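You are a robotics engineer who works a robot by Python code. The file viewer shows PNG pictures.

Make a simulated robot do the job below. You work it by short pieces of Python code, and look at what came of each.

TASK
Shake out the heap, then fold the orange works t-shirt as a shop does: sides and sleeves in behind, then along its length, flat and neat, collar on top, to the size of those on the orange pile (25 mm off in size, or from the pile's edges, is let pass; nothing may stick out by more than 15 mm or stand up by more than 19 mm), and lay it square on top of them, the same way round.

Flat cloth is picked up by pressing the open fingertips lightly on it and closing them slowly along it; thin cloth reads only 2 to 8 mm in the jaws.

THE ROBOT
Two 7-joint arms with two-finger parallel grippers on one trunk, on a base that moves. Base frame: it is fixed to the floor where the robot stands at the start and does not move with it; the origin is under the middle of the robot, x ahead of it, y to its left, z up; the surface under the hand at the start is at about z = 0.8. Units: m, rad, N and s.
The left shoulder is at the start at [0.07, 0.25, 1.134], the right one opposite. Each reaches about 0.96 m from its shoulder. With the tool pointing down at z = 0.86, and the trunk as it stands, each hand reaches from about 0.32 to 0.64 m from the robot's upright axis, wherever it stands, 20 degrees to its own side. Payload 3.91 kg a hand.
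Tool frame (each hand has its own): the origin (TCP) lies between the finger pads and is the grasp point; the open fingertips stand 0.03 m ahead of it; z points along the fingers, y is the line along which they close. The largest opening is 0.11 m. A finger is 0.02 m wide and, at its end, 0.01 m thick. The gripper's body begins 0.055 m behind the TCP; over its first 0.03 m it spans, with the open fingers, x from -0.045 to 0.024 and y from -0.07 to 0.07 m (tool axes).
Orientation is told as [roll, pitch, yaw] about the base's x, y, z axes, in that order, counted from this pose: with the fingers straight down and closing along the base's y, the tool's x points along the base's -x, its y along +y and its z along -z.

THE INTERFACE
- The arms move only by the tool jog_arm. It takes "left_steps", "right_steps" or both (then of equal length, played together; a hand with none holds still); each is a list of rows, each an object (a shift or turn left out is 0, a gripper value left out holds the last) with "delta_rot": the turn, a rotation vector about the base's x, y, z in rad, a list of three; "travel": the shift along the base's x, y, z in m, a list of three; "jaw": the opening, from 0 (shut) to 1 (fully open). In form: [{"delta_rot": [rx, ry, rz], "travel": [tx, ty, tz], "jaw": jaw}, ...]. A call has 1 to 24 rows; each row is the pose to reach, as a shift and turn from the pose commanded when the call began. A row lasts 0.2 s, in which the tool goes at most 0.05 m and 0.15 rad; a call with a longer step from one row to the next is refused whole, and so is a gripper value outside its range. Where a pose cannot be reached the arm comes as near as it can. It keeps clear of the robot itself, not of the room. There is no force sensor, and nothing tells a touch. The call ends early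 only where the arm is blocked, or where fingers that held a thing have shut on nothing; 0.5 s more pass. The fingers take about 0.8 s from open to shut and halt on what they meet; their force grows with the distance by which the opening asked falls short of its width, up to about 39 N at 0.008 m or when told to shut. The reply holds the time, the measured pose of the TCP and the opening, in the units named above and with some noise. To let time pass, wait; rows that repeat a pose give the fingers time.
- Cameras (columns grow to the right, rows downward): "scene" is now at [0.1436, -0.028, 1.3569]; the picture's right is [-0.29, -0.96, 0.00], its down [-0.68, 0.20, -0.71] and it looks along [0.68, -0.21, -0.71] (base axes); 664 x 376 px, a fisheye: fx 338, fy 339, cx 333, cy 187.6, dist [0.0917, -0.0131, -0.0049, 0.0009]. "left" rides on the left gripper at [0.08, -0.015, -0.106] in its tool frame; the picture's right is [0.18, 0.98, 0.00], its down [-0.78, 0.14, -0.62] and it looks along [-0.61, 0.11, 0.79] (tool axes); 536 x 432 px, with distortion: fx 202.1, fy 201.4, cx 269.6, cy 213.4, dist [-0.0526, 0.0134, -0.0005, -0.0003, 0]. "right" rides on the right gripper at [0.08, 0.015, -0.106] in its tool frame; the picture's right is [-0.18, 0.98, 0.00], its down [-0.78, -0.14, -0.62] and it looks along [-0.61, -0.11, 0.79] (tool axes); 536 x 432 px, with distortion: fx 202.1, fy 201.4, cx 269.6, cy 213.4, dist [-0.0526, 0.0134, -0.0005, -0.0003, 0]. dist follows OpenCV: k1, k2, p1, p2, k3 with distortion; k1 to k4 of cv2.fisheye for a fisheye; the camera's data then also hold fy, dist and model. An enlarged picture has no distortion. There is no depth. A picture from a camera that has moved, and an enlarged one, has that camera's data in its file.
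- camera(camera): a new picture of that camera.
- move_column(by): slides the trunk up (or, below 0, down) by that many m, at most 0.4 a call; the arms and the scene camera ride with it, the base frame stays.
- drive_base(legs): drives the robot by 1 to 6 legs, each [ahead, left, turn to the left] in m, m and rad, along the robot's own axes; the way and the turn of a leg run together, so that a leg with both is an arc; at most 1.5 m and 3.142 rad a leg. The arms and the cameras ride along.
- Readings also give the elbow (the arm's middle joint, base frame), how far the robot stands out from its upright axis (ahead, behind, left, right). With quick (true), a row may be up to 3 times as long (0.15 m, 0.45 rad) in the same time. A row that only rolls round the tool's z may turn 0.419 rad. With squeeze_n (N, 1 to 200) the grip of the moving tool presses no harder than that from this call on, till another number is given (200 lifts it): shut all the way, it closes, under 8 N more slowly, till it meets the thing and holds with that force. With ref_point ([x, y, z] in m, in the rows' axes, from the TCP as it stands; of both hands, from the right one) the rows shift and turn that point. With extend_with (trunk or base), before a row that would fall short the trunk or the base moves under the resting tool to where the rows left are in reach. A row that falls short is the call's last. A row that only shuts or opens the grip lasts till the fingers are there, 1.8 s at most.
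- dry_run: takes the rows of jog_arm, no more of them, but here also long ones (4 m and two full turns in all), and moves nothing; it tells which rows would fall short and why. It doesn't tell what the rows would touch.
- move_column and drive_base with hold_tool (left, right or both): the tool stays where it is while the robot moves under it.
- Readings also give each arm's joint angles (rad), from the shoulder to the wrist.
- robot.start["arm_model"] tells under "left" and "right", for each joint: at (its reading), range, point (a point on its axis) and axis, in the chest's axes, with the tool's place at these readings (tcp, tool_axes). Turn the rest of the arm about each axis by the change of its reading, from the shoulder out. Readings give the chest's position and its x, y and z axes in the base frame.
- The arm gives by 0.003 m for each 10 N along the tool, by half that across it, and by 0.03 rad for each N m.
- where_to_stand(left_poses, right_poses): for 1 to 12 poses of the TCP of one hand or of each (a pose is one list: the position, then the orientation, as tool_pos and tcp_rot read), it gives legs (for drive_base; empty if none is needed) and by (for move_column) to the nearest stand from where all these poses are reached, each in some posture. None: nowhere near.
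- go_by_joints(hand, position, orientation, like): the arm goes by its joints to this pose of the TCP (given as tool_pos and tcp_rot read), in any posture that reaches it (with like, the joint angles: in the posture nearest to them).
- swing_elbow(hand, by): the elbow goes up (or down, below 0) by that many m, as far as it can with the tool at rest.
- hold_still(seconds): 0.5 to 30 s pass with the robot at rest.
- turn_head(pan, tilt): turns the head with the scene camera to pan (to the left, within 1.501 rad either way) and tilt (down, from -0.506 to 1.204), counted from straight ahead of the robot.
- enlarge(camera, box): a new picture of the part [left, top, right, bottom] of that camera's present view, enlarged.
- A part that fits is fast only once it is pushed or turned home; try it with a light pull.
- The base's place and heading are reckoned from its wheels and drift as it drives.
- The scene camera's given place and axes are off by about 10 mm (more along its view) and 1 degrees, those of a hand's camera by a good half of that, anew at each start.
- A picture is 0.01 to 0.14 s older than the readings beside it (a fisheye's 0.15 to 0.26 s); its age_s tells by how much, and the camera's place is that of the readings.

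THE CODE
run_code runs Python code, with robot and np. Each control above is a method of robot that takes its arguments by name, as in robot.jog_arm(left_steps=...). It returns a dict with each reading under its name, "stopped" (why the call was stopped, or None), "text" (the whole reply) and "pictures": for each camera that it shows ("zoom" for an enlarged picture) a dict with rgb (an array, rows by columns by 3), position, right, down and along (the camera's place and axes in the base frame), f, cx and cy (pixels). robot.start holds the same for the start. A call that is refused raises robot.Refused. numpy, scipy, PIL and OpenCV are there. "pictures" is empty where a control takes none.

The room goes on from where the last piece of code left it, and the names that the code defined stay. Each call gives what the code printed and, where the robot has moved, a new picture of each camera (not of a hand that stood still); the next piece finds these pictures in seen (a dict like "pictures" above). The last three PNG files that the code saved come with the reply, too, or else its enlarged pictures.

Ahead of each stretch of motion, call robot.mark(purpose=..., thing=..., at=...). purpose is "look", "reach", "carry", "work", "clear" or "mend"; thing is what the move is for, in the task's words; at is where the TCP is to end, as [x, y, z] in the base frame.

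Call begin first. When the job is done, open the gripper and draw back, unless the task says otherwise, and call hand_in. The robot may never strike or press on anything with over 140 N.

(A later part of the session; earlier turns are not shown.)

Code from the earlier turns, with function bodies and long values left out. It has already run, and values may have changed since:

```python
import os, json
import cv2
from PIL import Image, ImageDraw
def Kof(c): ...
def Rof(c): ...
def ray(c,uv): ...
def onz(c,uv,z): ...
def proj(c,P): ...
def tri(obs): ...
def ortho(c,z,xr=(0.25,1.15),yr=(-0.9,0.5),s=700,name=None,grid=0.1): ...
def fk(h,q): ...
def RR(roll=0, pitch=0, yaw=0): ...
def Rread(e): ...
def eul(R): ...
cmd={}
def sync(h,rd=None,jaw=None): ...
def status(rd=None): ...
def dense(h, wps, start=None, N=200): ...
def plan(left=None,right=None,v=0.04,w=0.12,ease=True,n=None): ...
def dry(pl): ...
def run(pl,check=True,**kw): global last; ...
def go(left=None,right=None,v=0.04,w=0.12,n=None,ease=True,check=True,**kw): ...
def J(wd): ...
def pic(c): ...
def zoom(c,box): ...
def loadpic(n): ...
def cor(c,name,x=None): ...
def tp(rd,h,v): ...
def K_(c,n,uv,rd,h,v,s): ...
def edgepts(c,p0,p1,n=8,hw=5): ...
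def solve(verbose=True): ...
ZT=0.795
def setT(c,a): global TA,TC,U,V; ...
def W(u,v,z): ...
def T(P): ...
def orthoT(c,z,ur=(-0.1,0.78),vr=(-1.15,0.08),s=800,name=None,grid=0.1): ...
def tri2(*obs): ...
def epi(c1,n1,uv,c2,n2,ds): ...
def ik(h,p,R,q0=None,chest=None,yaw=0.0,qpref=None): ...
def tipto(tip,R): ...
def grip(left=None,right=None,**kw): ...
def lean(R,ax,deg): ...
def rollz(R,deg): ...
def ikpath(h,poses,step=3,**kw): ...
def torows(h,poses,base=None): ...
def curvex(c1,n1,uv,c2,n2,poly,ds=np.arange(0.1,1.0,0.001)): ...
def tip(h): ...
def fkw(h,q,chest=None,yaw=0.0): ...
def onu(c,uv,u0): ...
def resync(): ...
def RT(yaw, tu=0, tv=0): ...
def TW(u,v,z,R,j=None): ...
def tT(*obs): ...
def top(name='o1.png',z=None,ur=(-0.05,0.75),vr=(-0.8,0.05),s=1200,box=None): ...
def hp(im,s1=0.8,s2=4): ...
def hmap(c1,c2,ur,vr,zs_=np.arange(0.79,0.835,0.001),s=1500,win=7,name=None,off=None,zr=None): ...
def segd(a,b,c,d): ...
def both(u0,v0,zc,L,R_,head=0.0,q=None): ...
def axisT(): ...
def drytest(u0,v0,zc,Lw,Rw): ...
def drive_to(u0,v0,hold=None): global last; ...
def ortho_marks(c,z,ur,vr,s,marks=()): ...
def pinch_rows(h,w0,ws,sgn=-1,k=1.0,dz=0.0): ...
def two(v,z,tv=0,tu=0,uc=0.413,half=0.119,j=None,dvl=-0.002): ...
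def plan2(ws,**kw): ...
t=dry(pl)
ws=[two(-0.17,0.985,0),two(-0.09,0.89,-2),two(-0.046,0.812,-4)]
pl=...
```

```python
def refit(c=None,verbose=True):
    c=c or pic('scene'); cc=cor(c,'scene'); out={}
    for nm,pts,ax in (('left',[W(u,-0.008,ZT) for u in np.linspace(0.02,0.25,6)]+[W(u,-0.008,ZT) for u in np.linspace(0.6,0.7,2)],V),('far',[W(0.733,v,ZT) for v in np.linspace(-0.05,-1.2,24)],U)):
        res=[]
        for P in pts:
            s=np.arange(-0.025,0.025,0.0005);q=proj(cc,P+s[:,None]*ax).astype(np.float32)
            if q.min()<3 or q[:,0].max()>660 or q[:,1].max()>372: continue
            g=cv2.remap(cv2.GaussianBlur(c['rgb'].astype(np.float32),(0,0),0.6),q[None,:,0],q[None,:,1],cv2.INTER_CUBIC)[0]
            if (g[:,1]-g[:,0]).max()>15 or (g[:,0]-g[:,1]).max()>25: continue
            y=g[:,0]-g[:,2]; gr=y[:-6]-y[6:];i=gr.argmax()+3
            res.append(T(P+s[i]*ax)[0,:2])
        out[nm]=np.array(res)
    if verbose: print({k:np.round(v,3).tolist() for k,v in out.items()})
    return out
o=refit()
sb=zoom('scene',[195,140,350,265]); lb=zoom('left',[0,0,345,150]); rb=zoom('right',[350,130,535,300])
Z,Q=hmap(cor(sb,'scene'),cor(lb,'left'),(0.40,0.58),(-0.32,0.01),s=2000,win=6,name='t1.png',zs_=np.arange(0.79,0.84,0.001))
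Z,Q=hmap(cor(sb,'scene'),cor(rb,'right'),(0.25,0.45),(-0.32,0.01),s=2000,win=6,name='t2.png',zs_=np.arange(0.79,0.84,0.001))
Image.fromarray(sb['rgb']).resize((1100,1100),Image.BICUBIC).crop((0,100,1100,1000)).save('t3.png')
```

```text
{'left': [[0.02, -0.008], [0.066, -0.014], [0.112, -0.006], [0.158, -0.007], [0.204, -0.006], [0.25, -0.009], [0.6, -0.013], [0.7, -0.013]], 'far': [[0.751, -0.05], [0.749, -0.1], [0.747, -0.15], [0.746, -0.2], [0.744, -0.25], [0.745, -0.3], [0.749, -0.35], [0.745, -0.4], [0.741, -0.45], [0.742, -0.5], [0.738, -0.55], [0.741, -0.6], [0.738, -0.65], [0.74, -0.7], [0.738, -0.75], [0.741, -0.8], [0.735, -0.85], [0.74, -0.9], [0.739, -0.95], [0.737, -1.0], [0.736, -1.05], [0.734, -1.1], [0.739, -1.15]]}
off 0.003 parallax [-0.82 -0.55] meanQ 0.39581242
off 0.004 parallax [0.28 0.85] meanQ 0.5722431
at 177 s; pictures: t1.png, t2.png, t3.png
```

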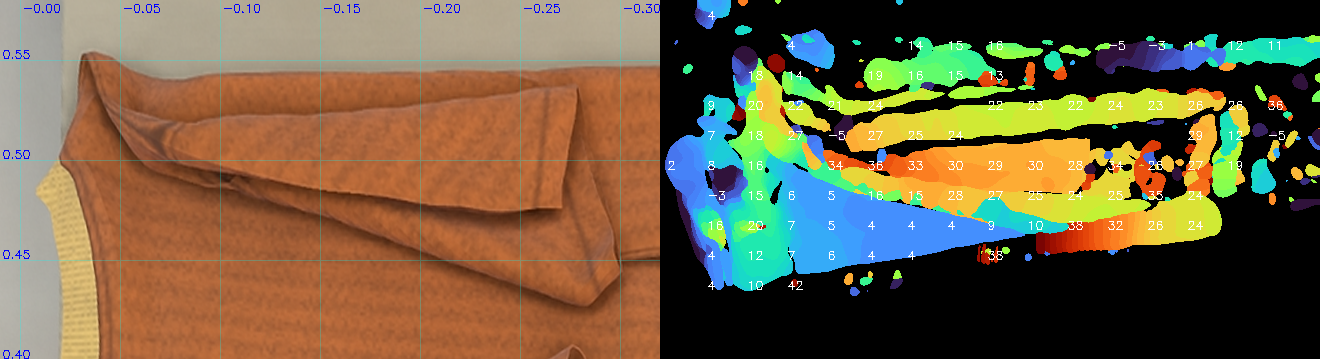

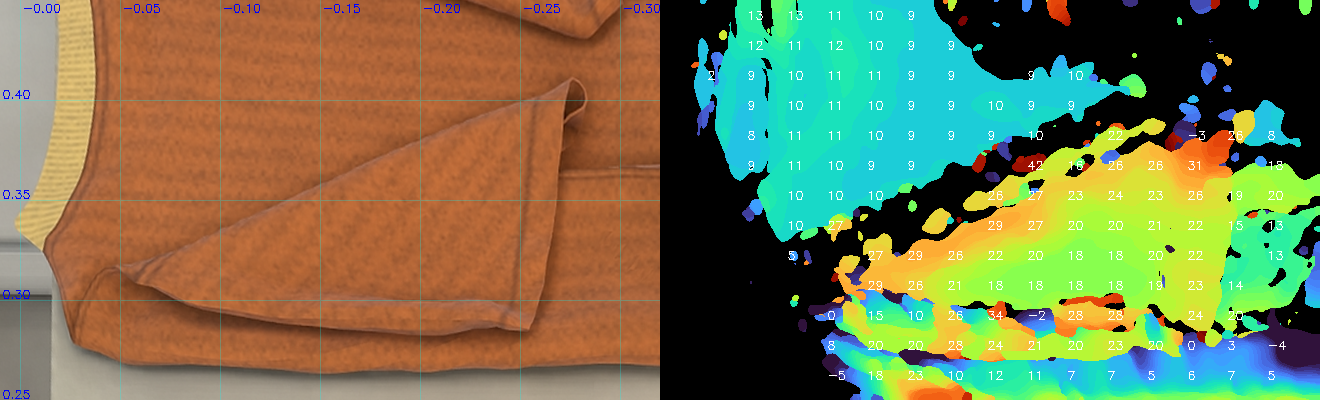

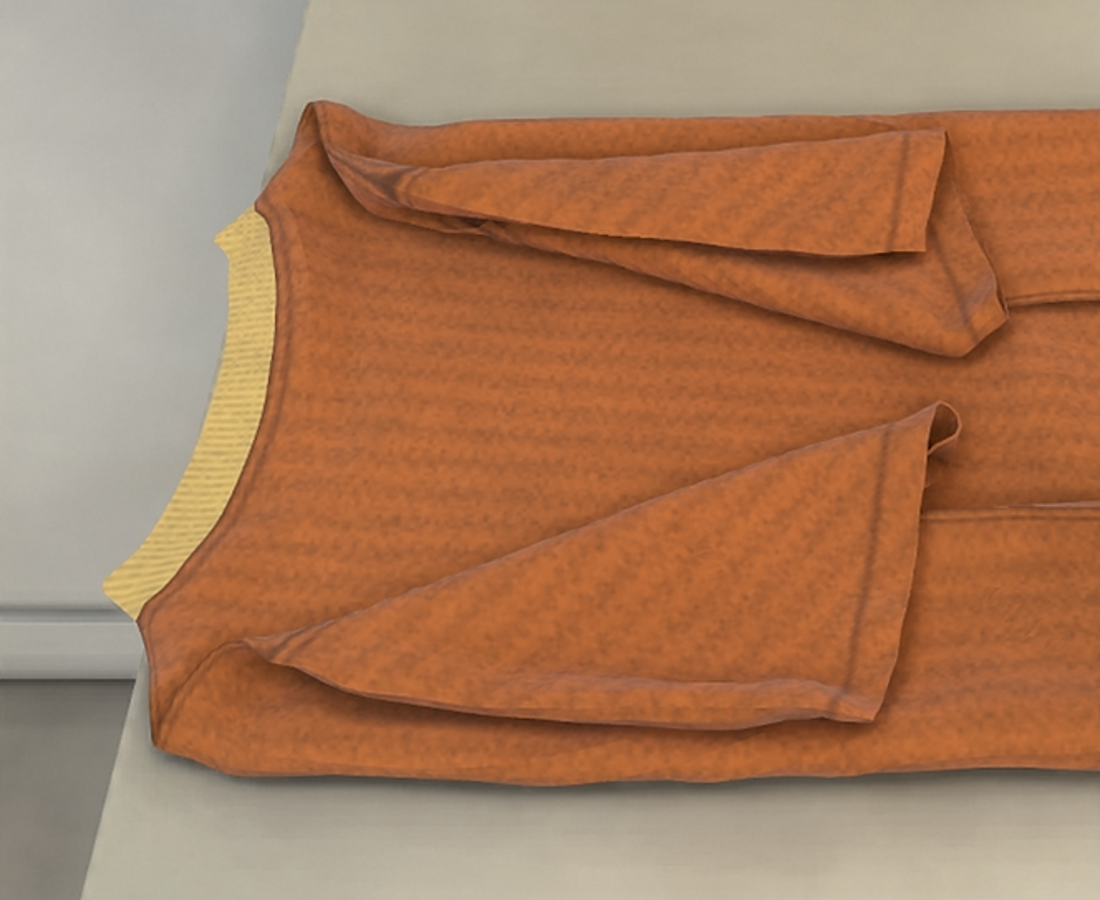

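```python
def RA(az,tilt,yaw=-90): return lean(RT(yaw,tilt),(0,0,1),az)
robot.mark(purpose='mend',thing='far sleeve, to lay it flat again',at=list(W(0.46,-0.27,0.85)))
Ra=RA(15,35)
pl=plan(left=[TW(0.47,-0.18,0.91,RA(45,15),J(0.035)),TW(0.452,-0.266,0.865,Ra,J(0.03))],right=[TW(0.19,-0.46,0.93,RT(-45),J(0.04)),TW(0.18,-0.48,0.92,RT(-90),J(0.035))])
run(pl); status()
lb=zoom('left',[170,70,370,240]); sb=zoom('scene',[280,135,370,215])
```

```text
left [0.8298 0.0715 0.8901] rpy [ 35.   -0.1 -81.3] err mm [-0.2 -0.2  0.5] rot [-0.001 -0.    -0.001] w 0.031 q [1.644, 0.115, -2.203, 1.597, 0.962, -1.141, 0.487] elb [0.6918, 0.3582, 1.2629]
right [ 0.5537 -0.1092  0.95  ] rpy [  0.    0.2 -96.1] err mm [ 0.4 -0.4 -0. ] rot [ 0.003 -0.     0.002] w 0.0368 q [1.415, 0.932, -1.754, 2.358, -1.861, 1.419, -0.126] elb [0.4461, -0.4591, 1.2028]
t 180.9 stopped None base [0.193, 0.1329, -0.119] chest [0.1984, 0.1325, 1.2449]
at 181 s; pictures: scene, right, left, 329_zoom.png, 330_zoom.png
```

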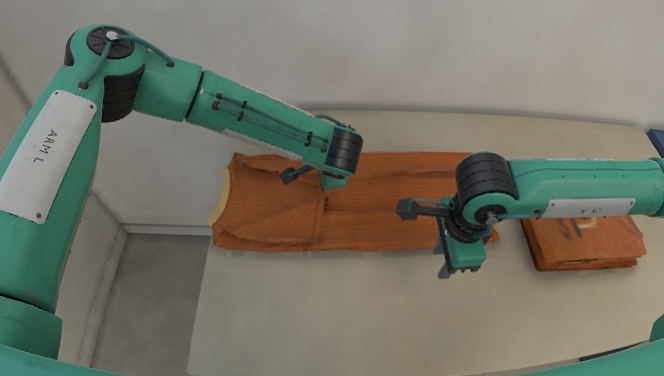

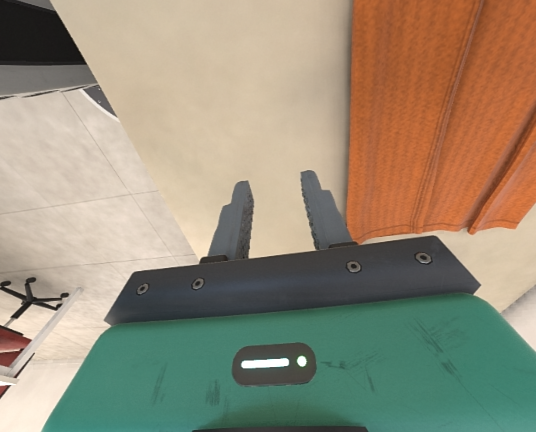

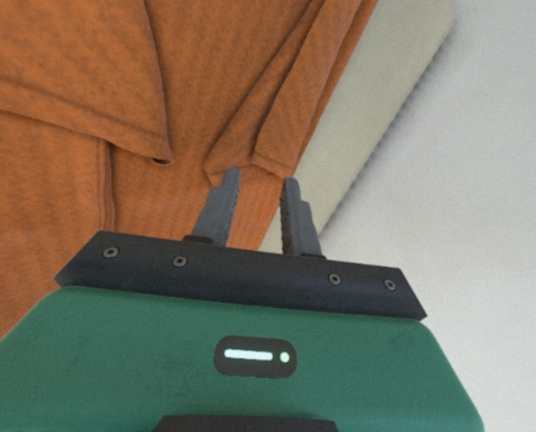

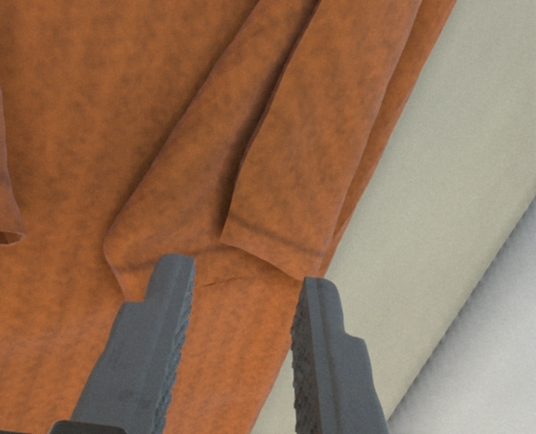

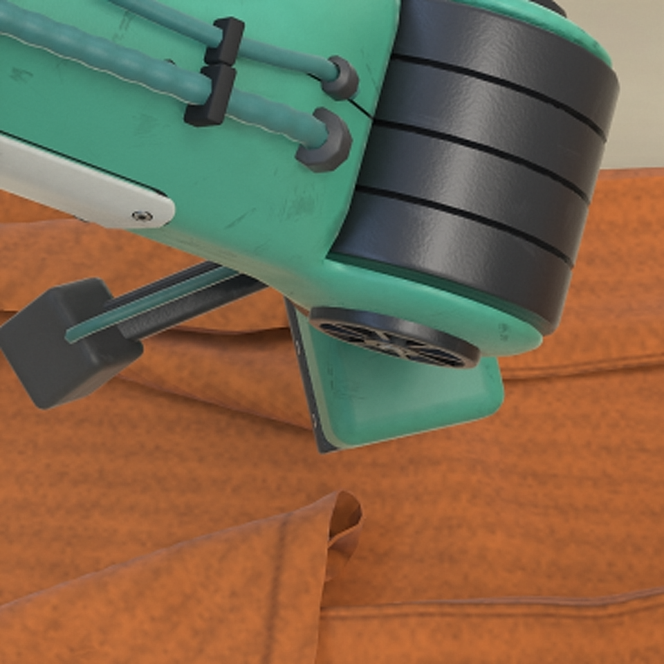

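```python
fs=sorted(f[:-5] for f in os.listdir('pics') if f.endswith('zoom.json')); print(fs[-6:])
sb0,lb0,rb0=[loadpic(f) for f in fs[-5:-2]]
k=664/1100
print('far tip',tT((sb0,'scene',(925*k,(252+100)*k)),(lb,'left',(220,240))))
print('lower corner',tT((sb0,'scene',(962*k,(356+100)*k)),(lb,'left',(104,250))))
print('near loop',tT((sb0,'scene',(945*k,(403+100)*k)),(lb,'left',(25,234))))
Z,Q=hmap(cor(sb0,'scene'),cor(lb,'left'),(0.41,0.55),(-0.31,-0.17),s=3500,win=7,name='t1.png',zs_=np.arange(0.79,0.84,0.001))
```

```text
['321_zoom', '324_zoom', '325_zoom', '326_zoom', '329_zoom', '330_zoom']
far tip (array([ 0.4814, -0.2708,  0.8073]), [[0.1, -1.5], [-2.1, -1.1]])
lower corner (array([ 0.4372, -0.2845,  0.801 ]), [[0.6, -1.2], [-1.7, -1.6]])
near loop (array([ 0.4057, -0.2779,  0.814 ]), [[-0.2, 0.3], [0.5, 0.6]])
off -0.001 parallax [-0.03 -0.24] meanQ 0.5361048
at 181 s; pictures: t1.png
```

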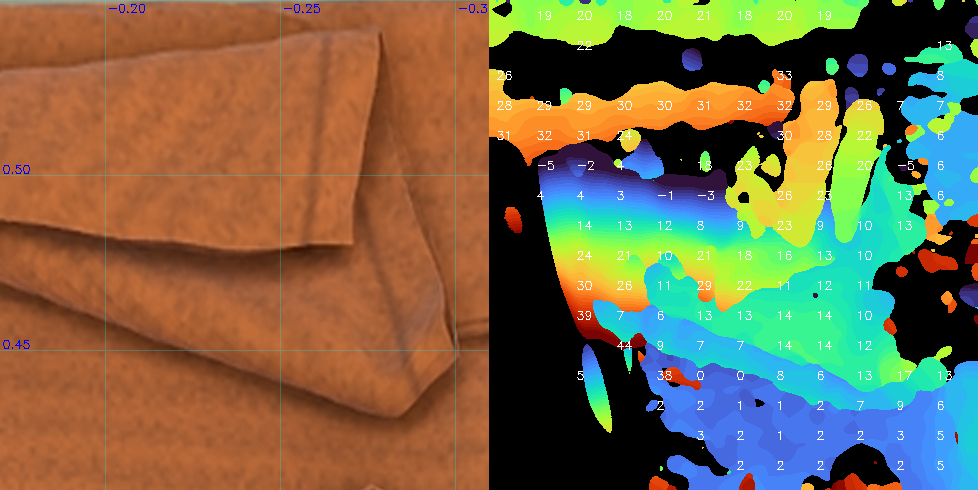

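```python
Image.fromarray(lb0['rgb']).resize((1608,lb0['rgb'].shape[0]*3),Image.BICUBIC).crop((0,0,900,900)).save('t2.png')
print(proj(cor(lb0,'left'),[W(0.481,-0.271,0.807),W(0.473,-0.27,0.817)])*3)
Z,Q=hmap(cor(lb0,'left'),cor(lb,'left'),(0.41,0.55),(-0.31,-0.17),s=3500,win=9,name='t1.png',zs_=np.arange(0.79,0.84,0.001))
```

```text
[[251.31463405  82.11338449]
 [187.19809385  10.03518448]]
off 0.004 parallax [0.82 0.52] meanQ 0.28349414
at 181 s; pictures: t2.png, t1.png
```

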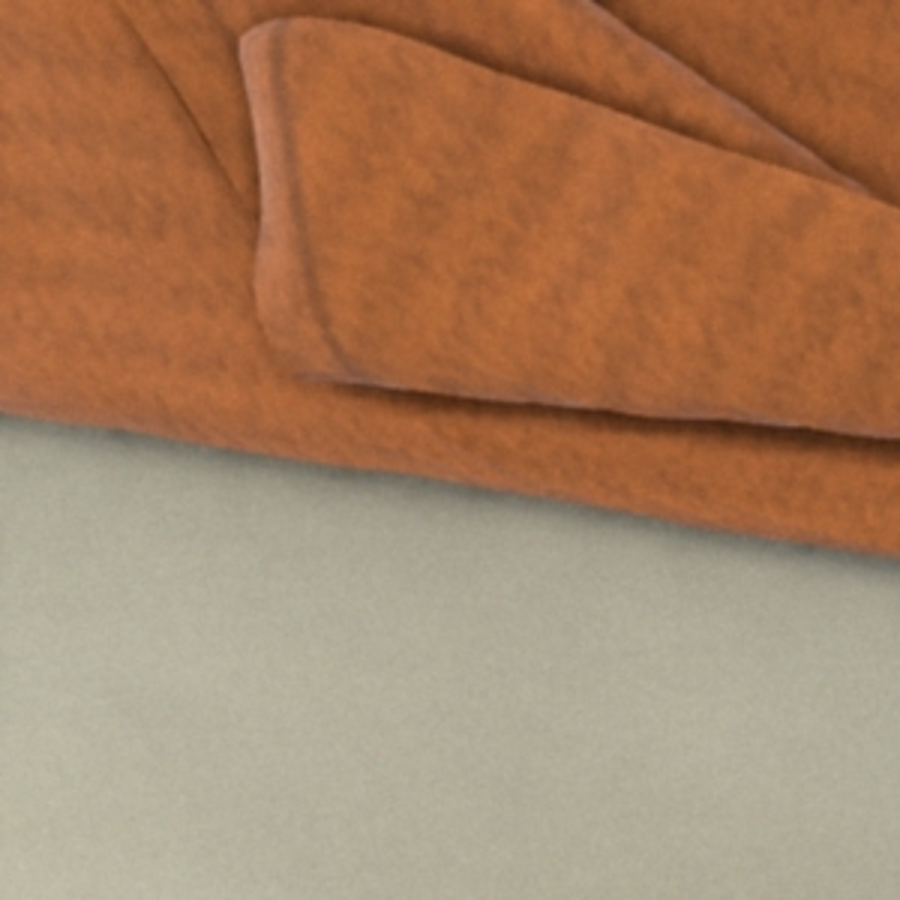

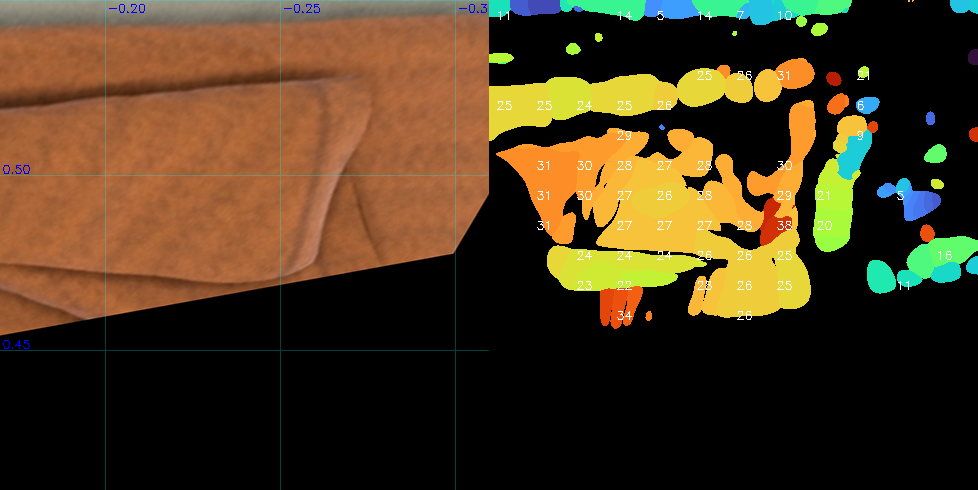

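```python
Ra=RA(8,42)
go(left=[TW(0.462,-0.252,0.826,Ra,J(0.028)),TW(0.474,-0.25,0.822,Ra,J(0.028))],v=0.02)
l1=zoom('left',[200,110,340,240])
go(left=[TW(0.497,-0.247,0.822,Ra,J(0.028))],v=0.01)
l2=zoom('left',[200,110,340,240])
Image.fromarray(np.hstack([l1['rgb'],l2['rgb']])).save('t1.png'); status()
```

```text
left [0.8741 0.0881 0.8445] rpy [ 41.9   0.  -88.2] err mm [0.4 0.4 0.2] rot [-0.     0.002  0.001] w 0.0282 q [1.492, 0.18, -2.169, 1.489, 0.672, -1.079, 0.396] elb [0.691, 0.383, 1.2031]
right [ 0.5536 -0.1093  0.95  ] rpy [  0.    0.2 -96.1] err mm [ 0.3 -0.5 -0. ] rot [ 0.003 -0.     0.002] w 0.0368 q [1.415, 0.934, -1.754, 2.358, -1.861, 1.419, -0.127] elb [0.4461, -0.4591, 1.2021]
t 183.3 stopped None base [0.193, 0.1329, -0.119] chest [0.1984, 0.1325, 1.2448]
at 183 s; pictures: scene, left, t1.png
```

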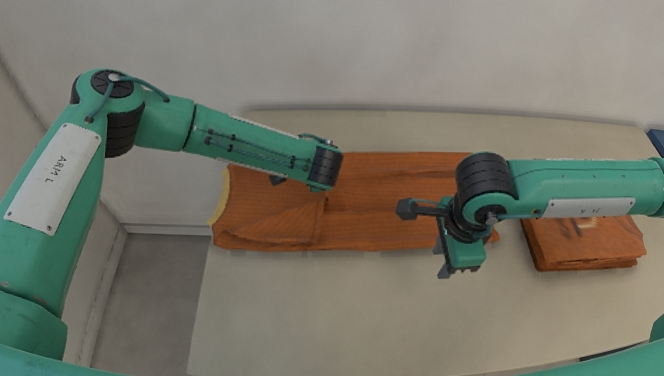

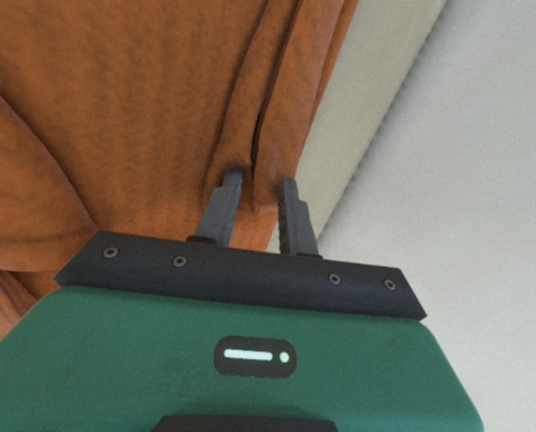

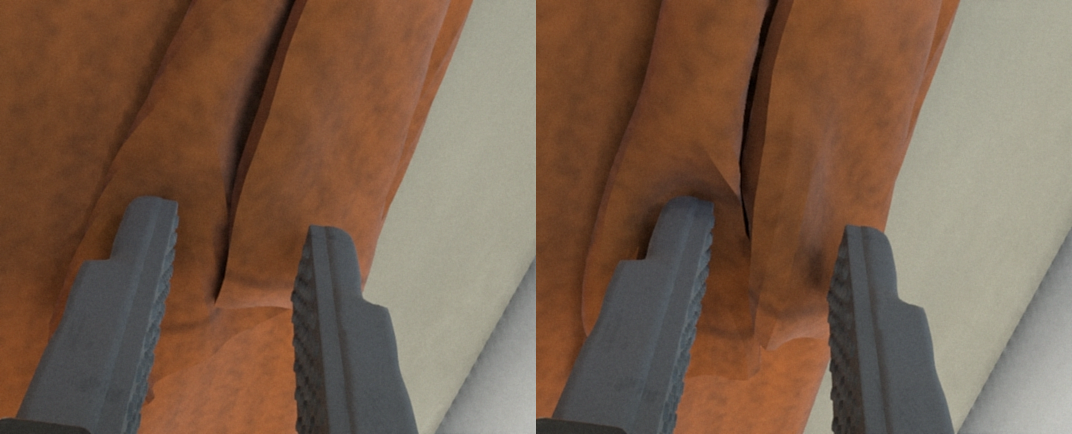

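```python
go(left=[TW(0.496,-0.247,0.8285,Ra,J(0.028))],v=0.01)
l3=zoom('left',[200,110,340,240])
Image.fromarray(np.hstack([l2['rgb'],l3['rgb']])).save('t1.png'); status()
```

```text
left [0.8731 0.0881 0.8508] rpy [ 41.9   0.  -88.3] err mm [0.4 0.3 0. ] rot [-0.     0.002 -0.001] w 0.0282 q [1.501, 0.185, -2.164, 1.503, 0.679, -1.086, 0.394] elb [0.6911, 0.3848, 1.2071]
right [ 0.5535 -0.1093  0.95  ] rpy [  0.    0.2 -96.1] err mm [ 0.2 -0.5 -0. ] rot [ 0.003 -0.     0.002] w 0.0368 q [1.415, 0.934, -1.754, 2.358, -1.861, 1.419, -0.127] elb [0.4461, -0.4591, 1.2021]
t 183.9 stopped None base [0.193, 0.1329, -0.119] chest [0.1984, 0.1326, 1.2448]
at 184 s; pictures: scene, left, t1.png
```

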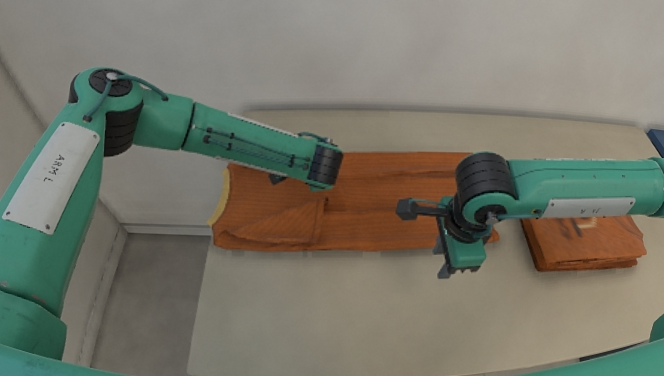

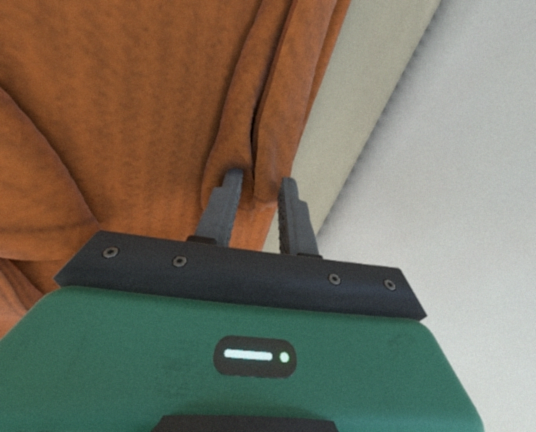

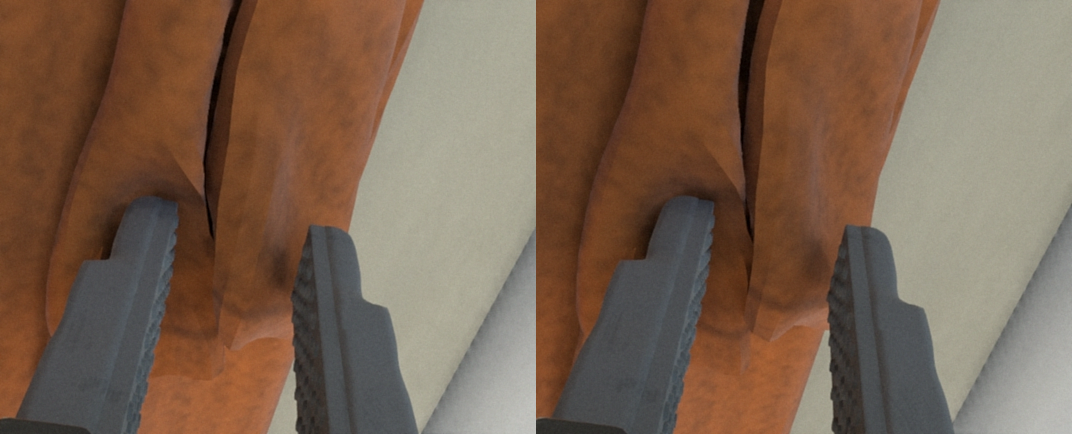

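```python
p,R,j=cmd['left']
run({'left':[(p+R[:,2]*0.004,R,J(0.02)),(p+R[:,2]*0.006,R,J(0.011)),(p+R[:,2]*0.006,R,0.0)]},check=False)
grip(left=0.0)
l3=zoom('left',[200,110,340,240])
go(left=[TW(0.465,-0.235,0.865,RA(8,38))],v=0.02)
l4=zoom('left',[170,40,370,240])
Image.fromarray(np.hstack([l3['rgb'],l4['rgb']])).save('t1.png'); status()
```

```text
widths 0.0035 0.0368 t 190.1
left [0.8448 0.1034 0.8886] rpy [ 38.1   0.1 -88.3] err mm [ 0.   0.3 -0. ] rot [ 0.002 -0.002 -0.001] w 0.0035 q [1.587, 0.251, -2.147, 1.658, 0.777, -1.127, 0.37] elb [0.6911, 0.4111, 1.241]
right [ 0.5536 -0.1092  0.9499] rpy [ -0.1   0.2 -96.1] err mm [ 0.3 -0.4 -0.1] rot [0.003 0.002 0.002] w 0.0368 q [1.415, 0.934, -1.756, 2.358, -1.861, 1.419, -0.127] elb [0.4461, -0.4591, 1.2021]
t 191.4 stopped None base [0.193, 0.1329, -0.119] chest [0.1984, 0.1327, 1.245]
at 191 s; pictures: scene, left, t1.png
```

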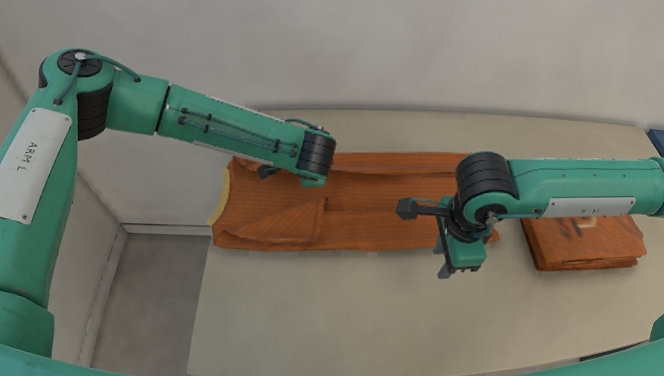

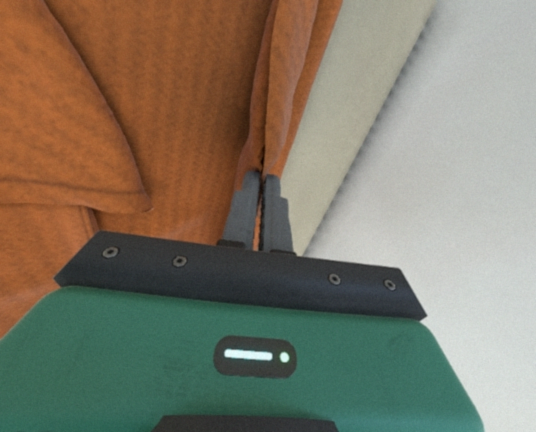

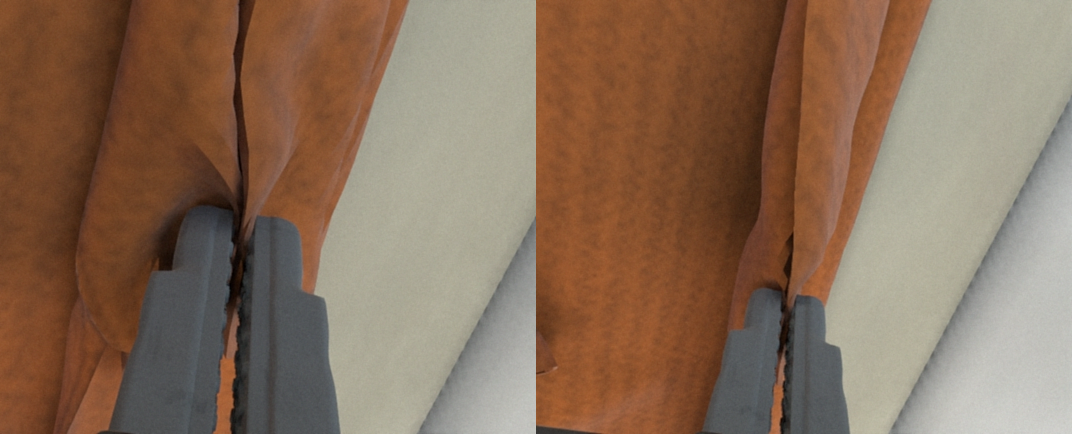

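```python
go(left=[TW(0.42,-0.215,0.865,RA(-5,20))],v=0.02)
l4=zoom('left',[150,40,390,260]); sb=zoom('scene',[225,130,345,230])
Image.fromarray(l4['rgb']).resize((1072,868),Image.BICUBIC).save('t1.png'); Image.fromarray(sb['rgb']).save('t2.png'); status()
```

```text
left [0.811  0.1302 0.8936] rpy [  19.9    0.  -101.3] err mm [ 0.4 -0.3  0.4] rot [ 0.     0.002 -0.001] w 0.0035 q [1.662, 0.363, -2.145, 1.719, 1.168, -0.949, -0.091] elb [0.6841, 0.4551, 1.267]
right [ 0.5537 -0.1091  0.9501] rpy [  0.    0.2 -96.1] err mm [ 0.4 -0.3  0.1] rot [ 0.003 -0.     0.002] w 0.0368 q [1.419, 0.934, -1.752, 2.36, -1.855, 1.421, -0.127] elb [0.4461, -0.4591, 1.2021]
t 193.3 stopped None base [0.193, 0.1329, -0.119] chest [0.1986, 0.133, 1.243]
at 193 s; pictures: scene, left, t1.png, t2.png
```

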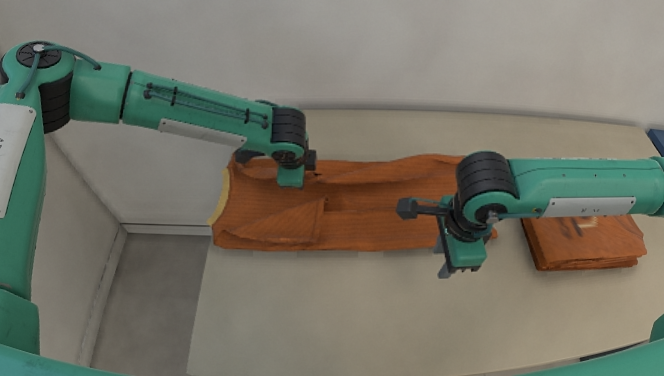

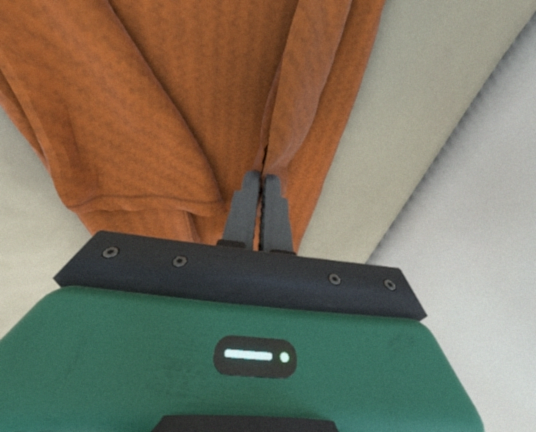

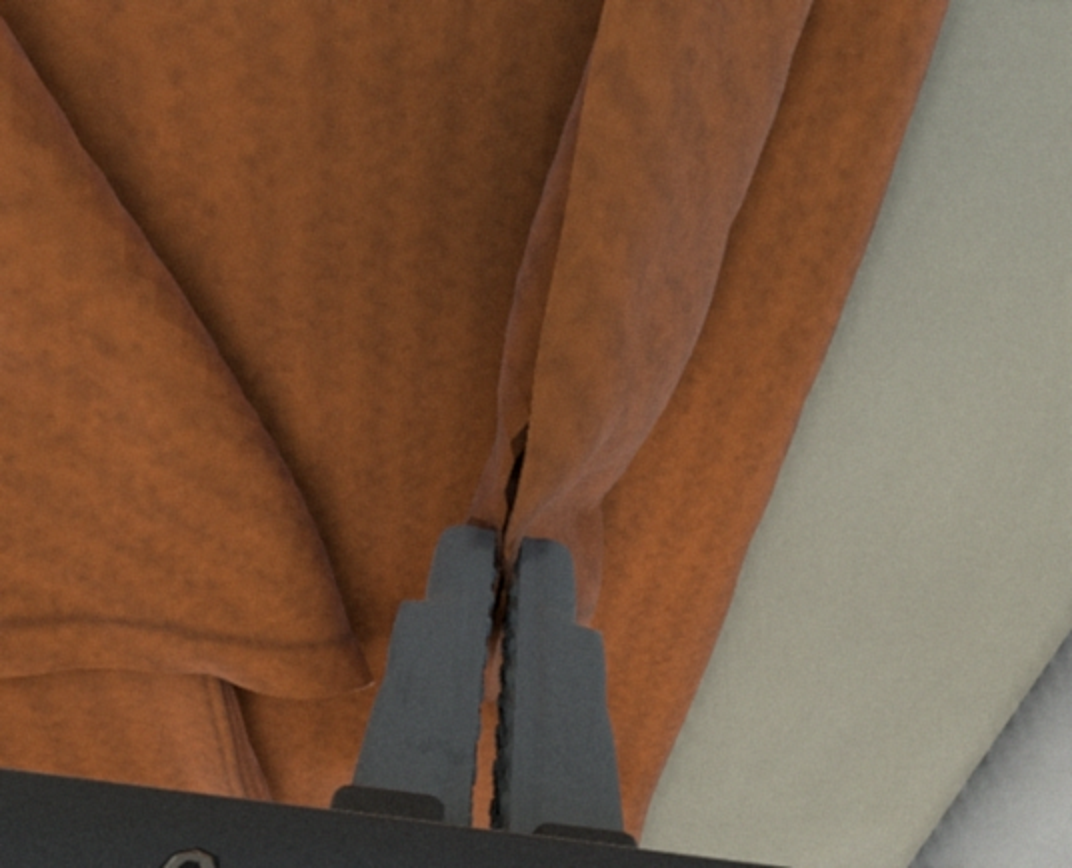

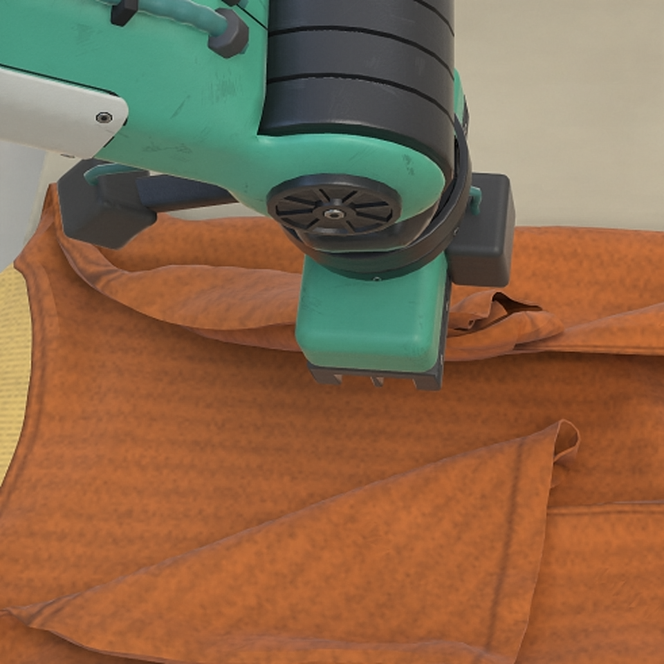

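```python
zs=top(ur=(0.2,0.66),vr=(-0.74,0.04),s=1400)
sb=zoom('scene',[290,135,470,215])
Image.fromarray(sb['rgb']).resize((1200,1200),Image.BICUBIC).crop((0,300,1200,900)).save('t2.png')
```

```text
at 195 s; pictures: o1.png, t2.png
```

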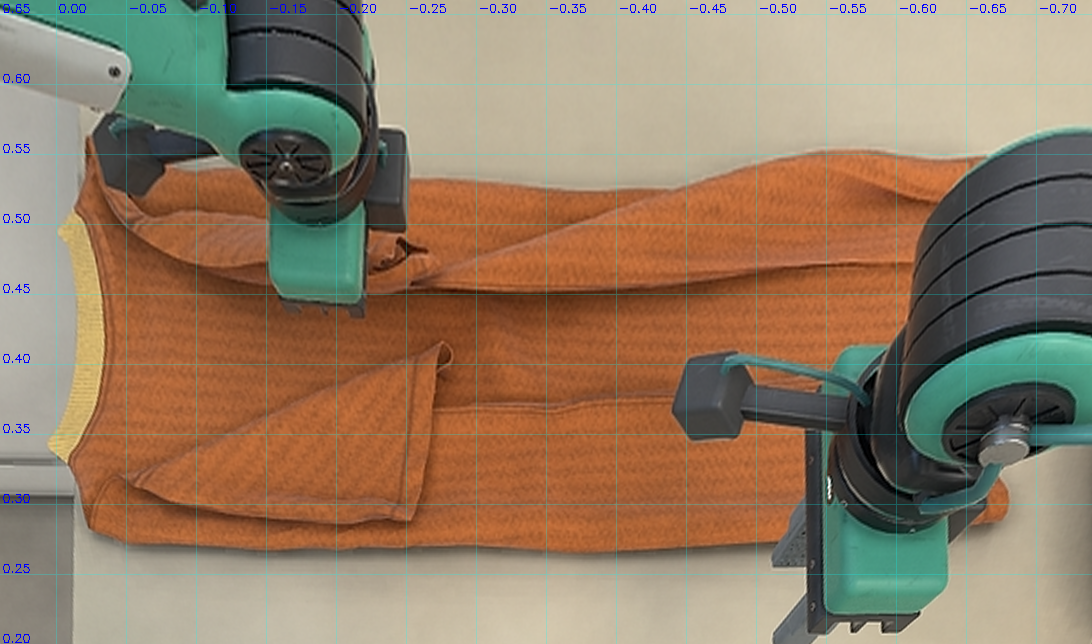

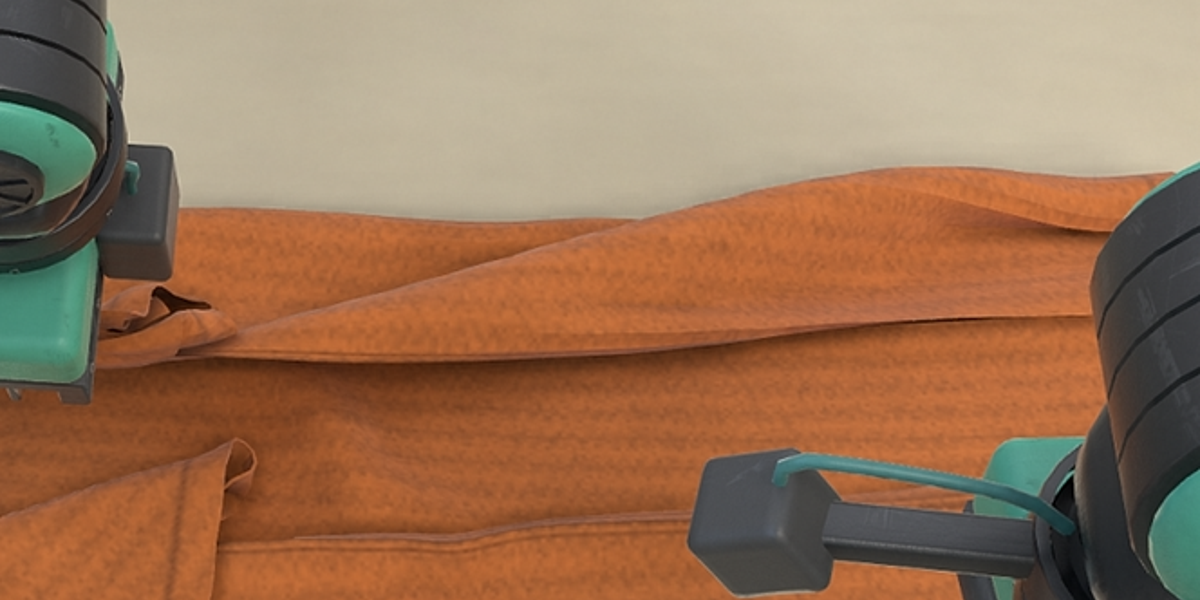

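```python
robot.mark(purpose='mend',thing='far side fold of the t-shirt',at=list(W(0.56,-0.27,0.95)))
go(left=[TW(0.485,-0.255,0.905,RA(0,10)),TW(0.565,-0.275,0.92,RA(0,0))],right=[TW(0.16,-0.54,0.92,RT(-90)),TW(0.14,-0.62,0.92,RT(-90))],v=0.025)
status()
zs=top(ur=(0.2,0.70),vr=(-0.74,0.04),s=1400)
```

```text
left [0.9585 0.053  0.9493] rpy [ -0.1   0.2 -96.3] err mm [ 0.2 -0.  -0.7] rot [ 0.004  0.002 -0.001] w 0.0035 q [1.522, -0.033, -1.878, 0.648, 1.785, -1.349, -0.899] elb [0.6839, 0.295, 1.22]
right [ 0.498  -0.2439  0.95  ] rpy [  0.1   0.  -96. ] err mm [-0.2 -0.3 -0. ] rot [-0.    -0.002  0.004] w 0.0368 q [1.389, 1.419, -1.763, 2.438, -1.881, 1.354, -0.525] elb [0.266, -0.5211, 1.2268]
t 196.9 stopped None base [0.193, 0.1329, -0.119] chest [0.1982, 0.1321, 1.2451]
at 197 s; pictures: scene, right, left, o1.png
```

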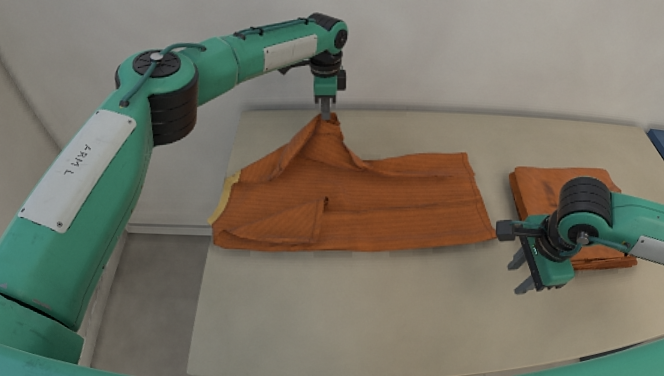

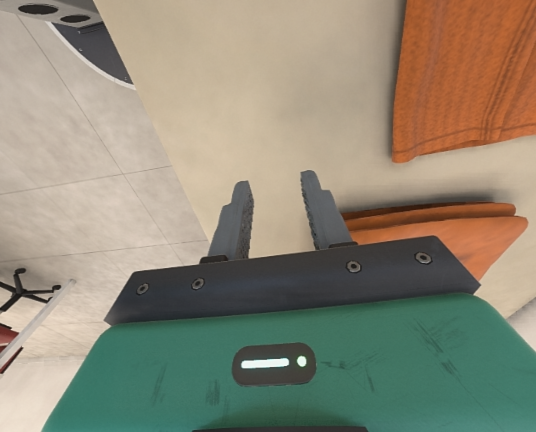

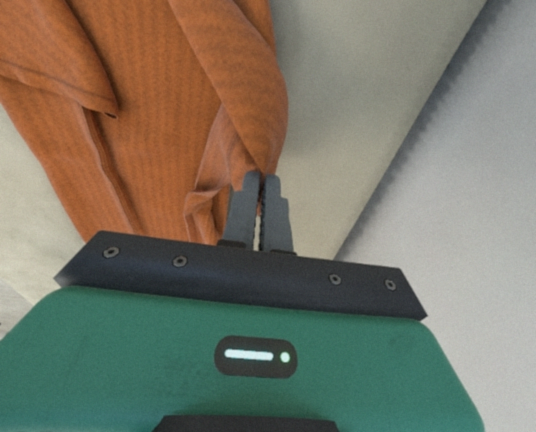

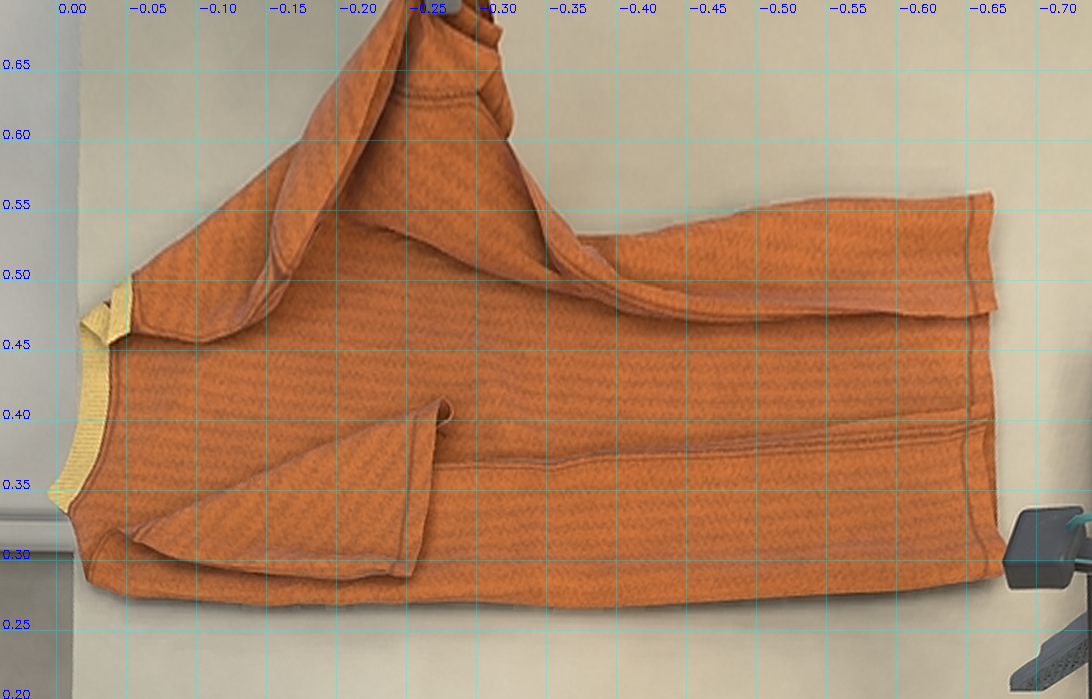

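```python
robot.mark(purpose='mend',thing='far sleeve, laid outward',at=list(W(0.62,-0.2,0.86)))
pl=plan(left=[TW(0.62,-0.235,0.89,RA(0,22)),TW(0.665,-0.20,0.835,RA(0,42))],v=0.025); t=dry(pl); print(t)
if 'every' not in t: pl=plan(left=[TW(0.61,-0.235,0.89,RA(0,25)),TW(0.645,-0.20,0.84,RA(-5,45))],v=0.025)
run(pl)
zs=top(ur=(0.2,0.75),vr=(-0.74,0.04),s=1400)
```

```text
every row is in reach
at 200 s; pictures: scene, left, o1.png
```

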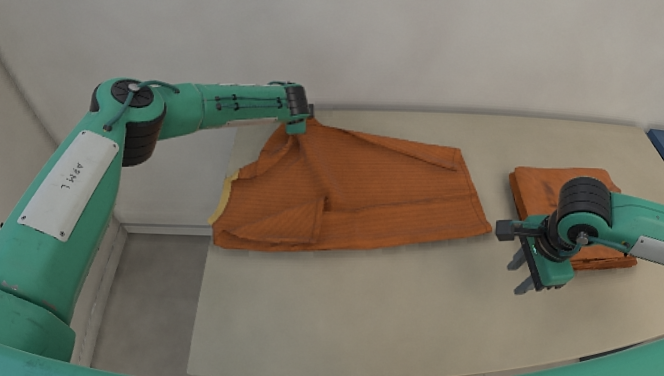

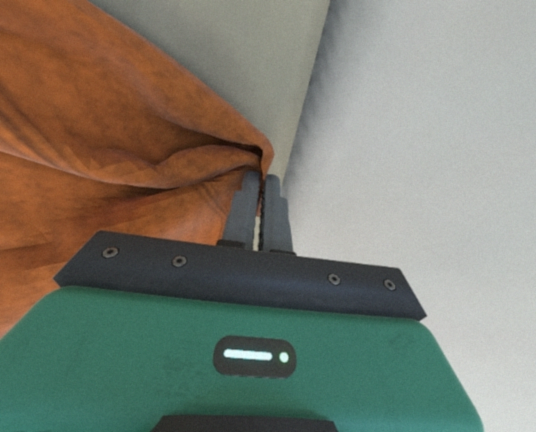

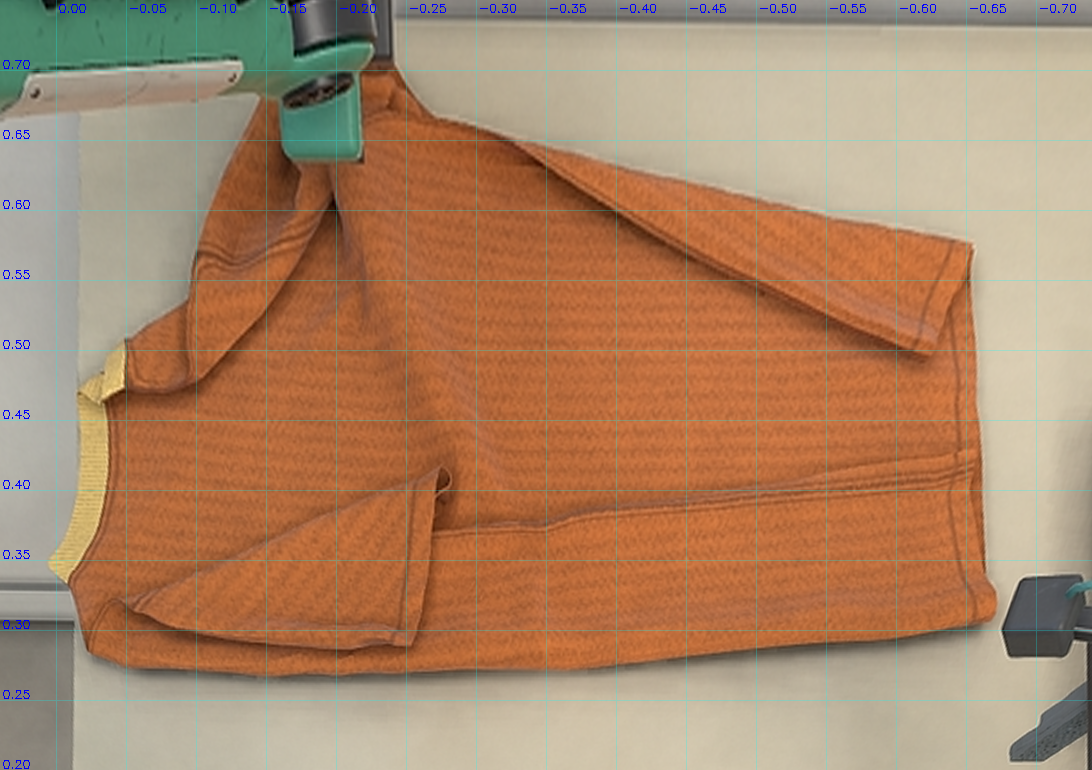

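```python
robot.mark(purpose='mend',thing='far shoulder of the t-shirt',at=list(W(0.565,-0.10,0.90)))
p,R,j=cmd['left']
run({'left':[(p+[0,0,0.006],R,J(0.03))]},check=False)
go(left=[(p+[0,0,0.05]-U*0.01,R,J(0.03)),TW(0.60,-0.13,0.90,RT(-45,15),J(0.04)),TW(0.55,-0.085,0.875,RT(0,0),J(0.04))],v=0.035)
status()
zs=top(ur=(0.2,0.75),vr=(-0.74,0.04),s=1400)
lb=zoom('left',[120,40,400,260]); Image.fromarray(lb['rgb']).resize((1072,868),Image.BICUBIC).save('t1.png')
```

```text
left [0.9633 0.244  0.9056] rpy [-0.1  0.  -6.3] err mm [-0.8  0.5  0.6] rot [-0.002  0.    -0.001] w 0.0403 q [1.504, 0.384, -1.901, 0.998, 1.717, -1.236, 0.607] elb [0.682, 0.4619, 1.216]
right [ 0.4981 -0.2435  0.9499] rpy [  0.    0.1 -96.5] err mm [-0.1  0.1 -0.1] rot [ 0.002 -0.    -0.004] w 0.0368 q [1.386, 1.417, -1.766, 2.435, -1.885, 1.349, -0.518] elb [0.2659, -0.5211, 1.2288]
t 204.4 stopped None base [0.193, 0.1329, -0.119] chest [0.1982, 0.1328, 1.2468]
at 204 s; pictures: scene, left, o1.png, t1.png
```

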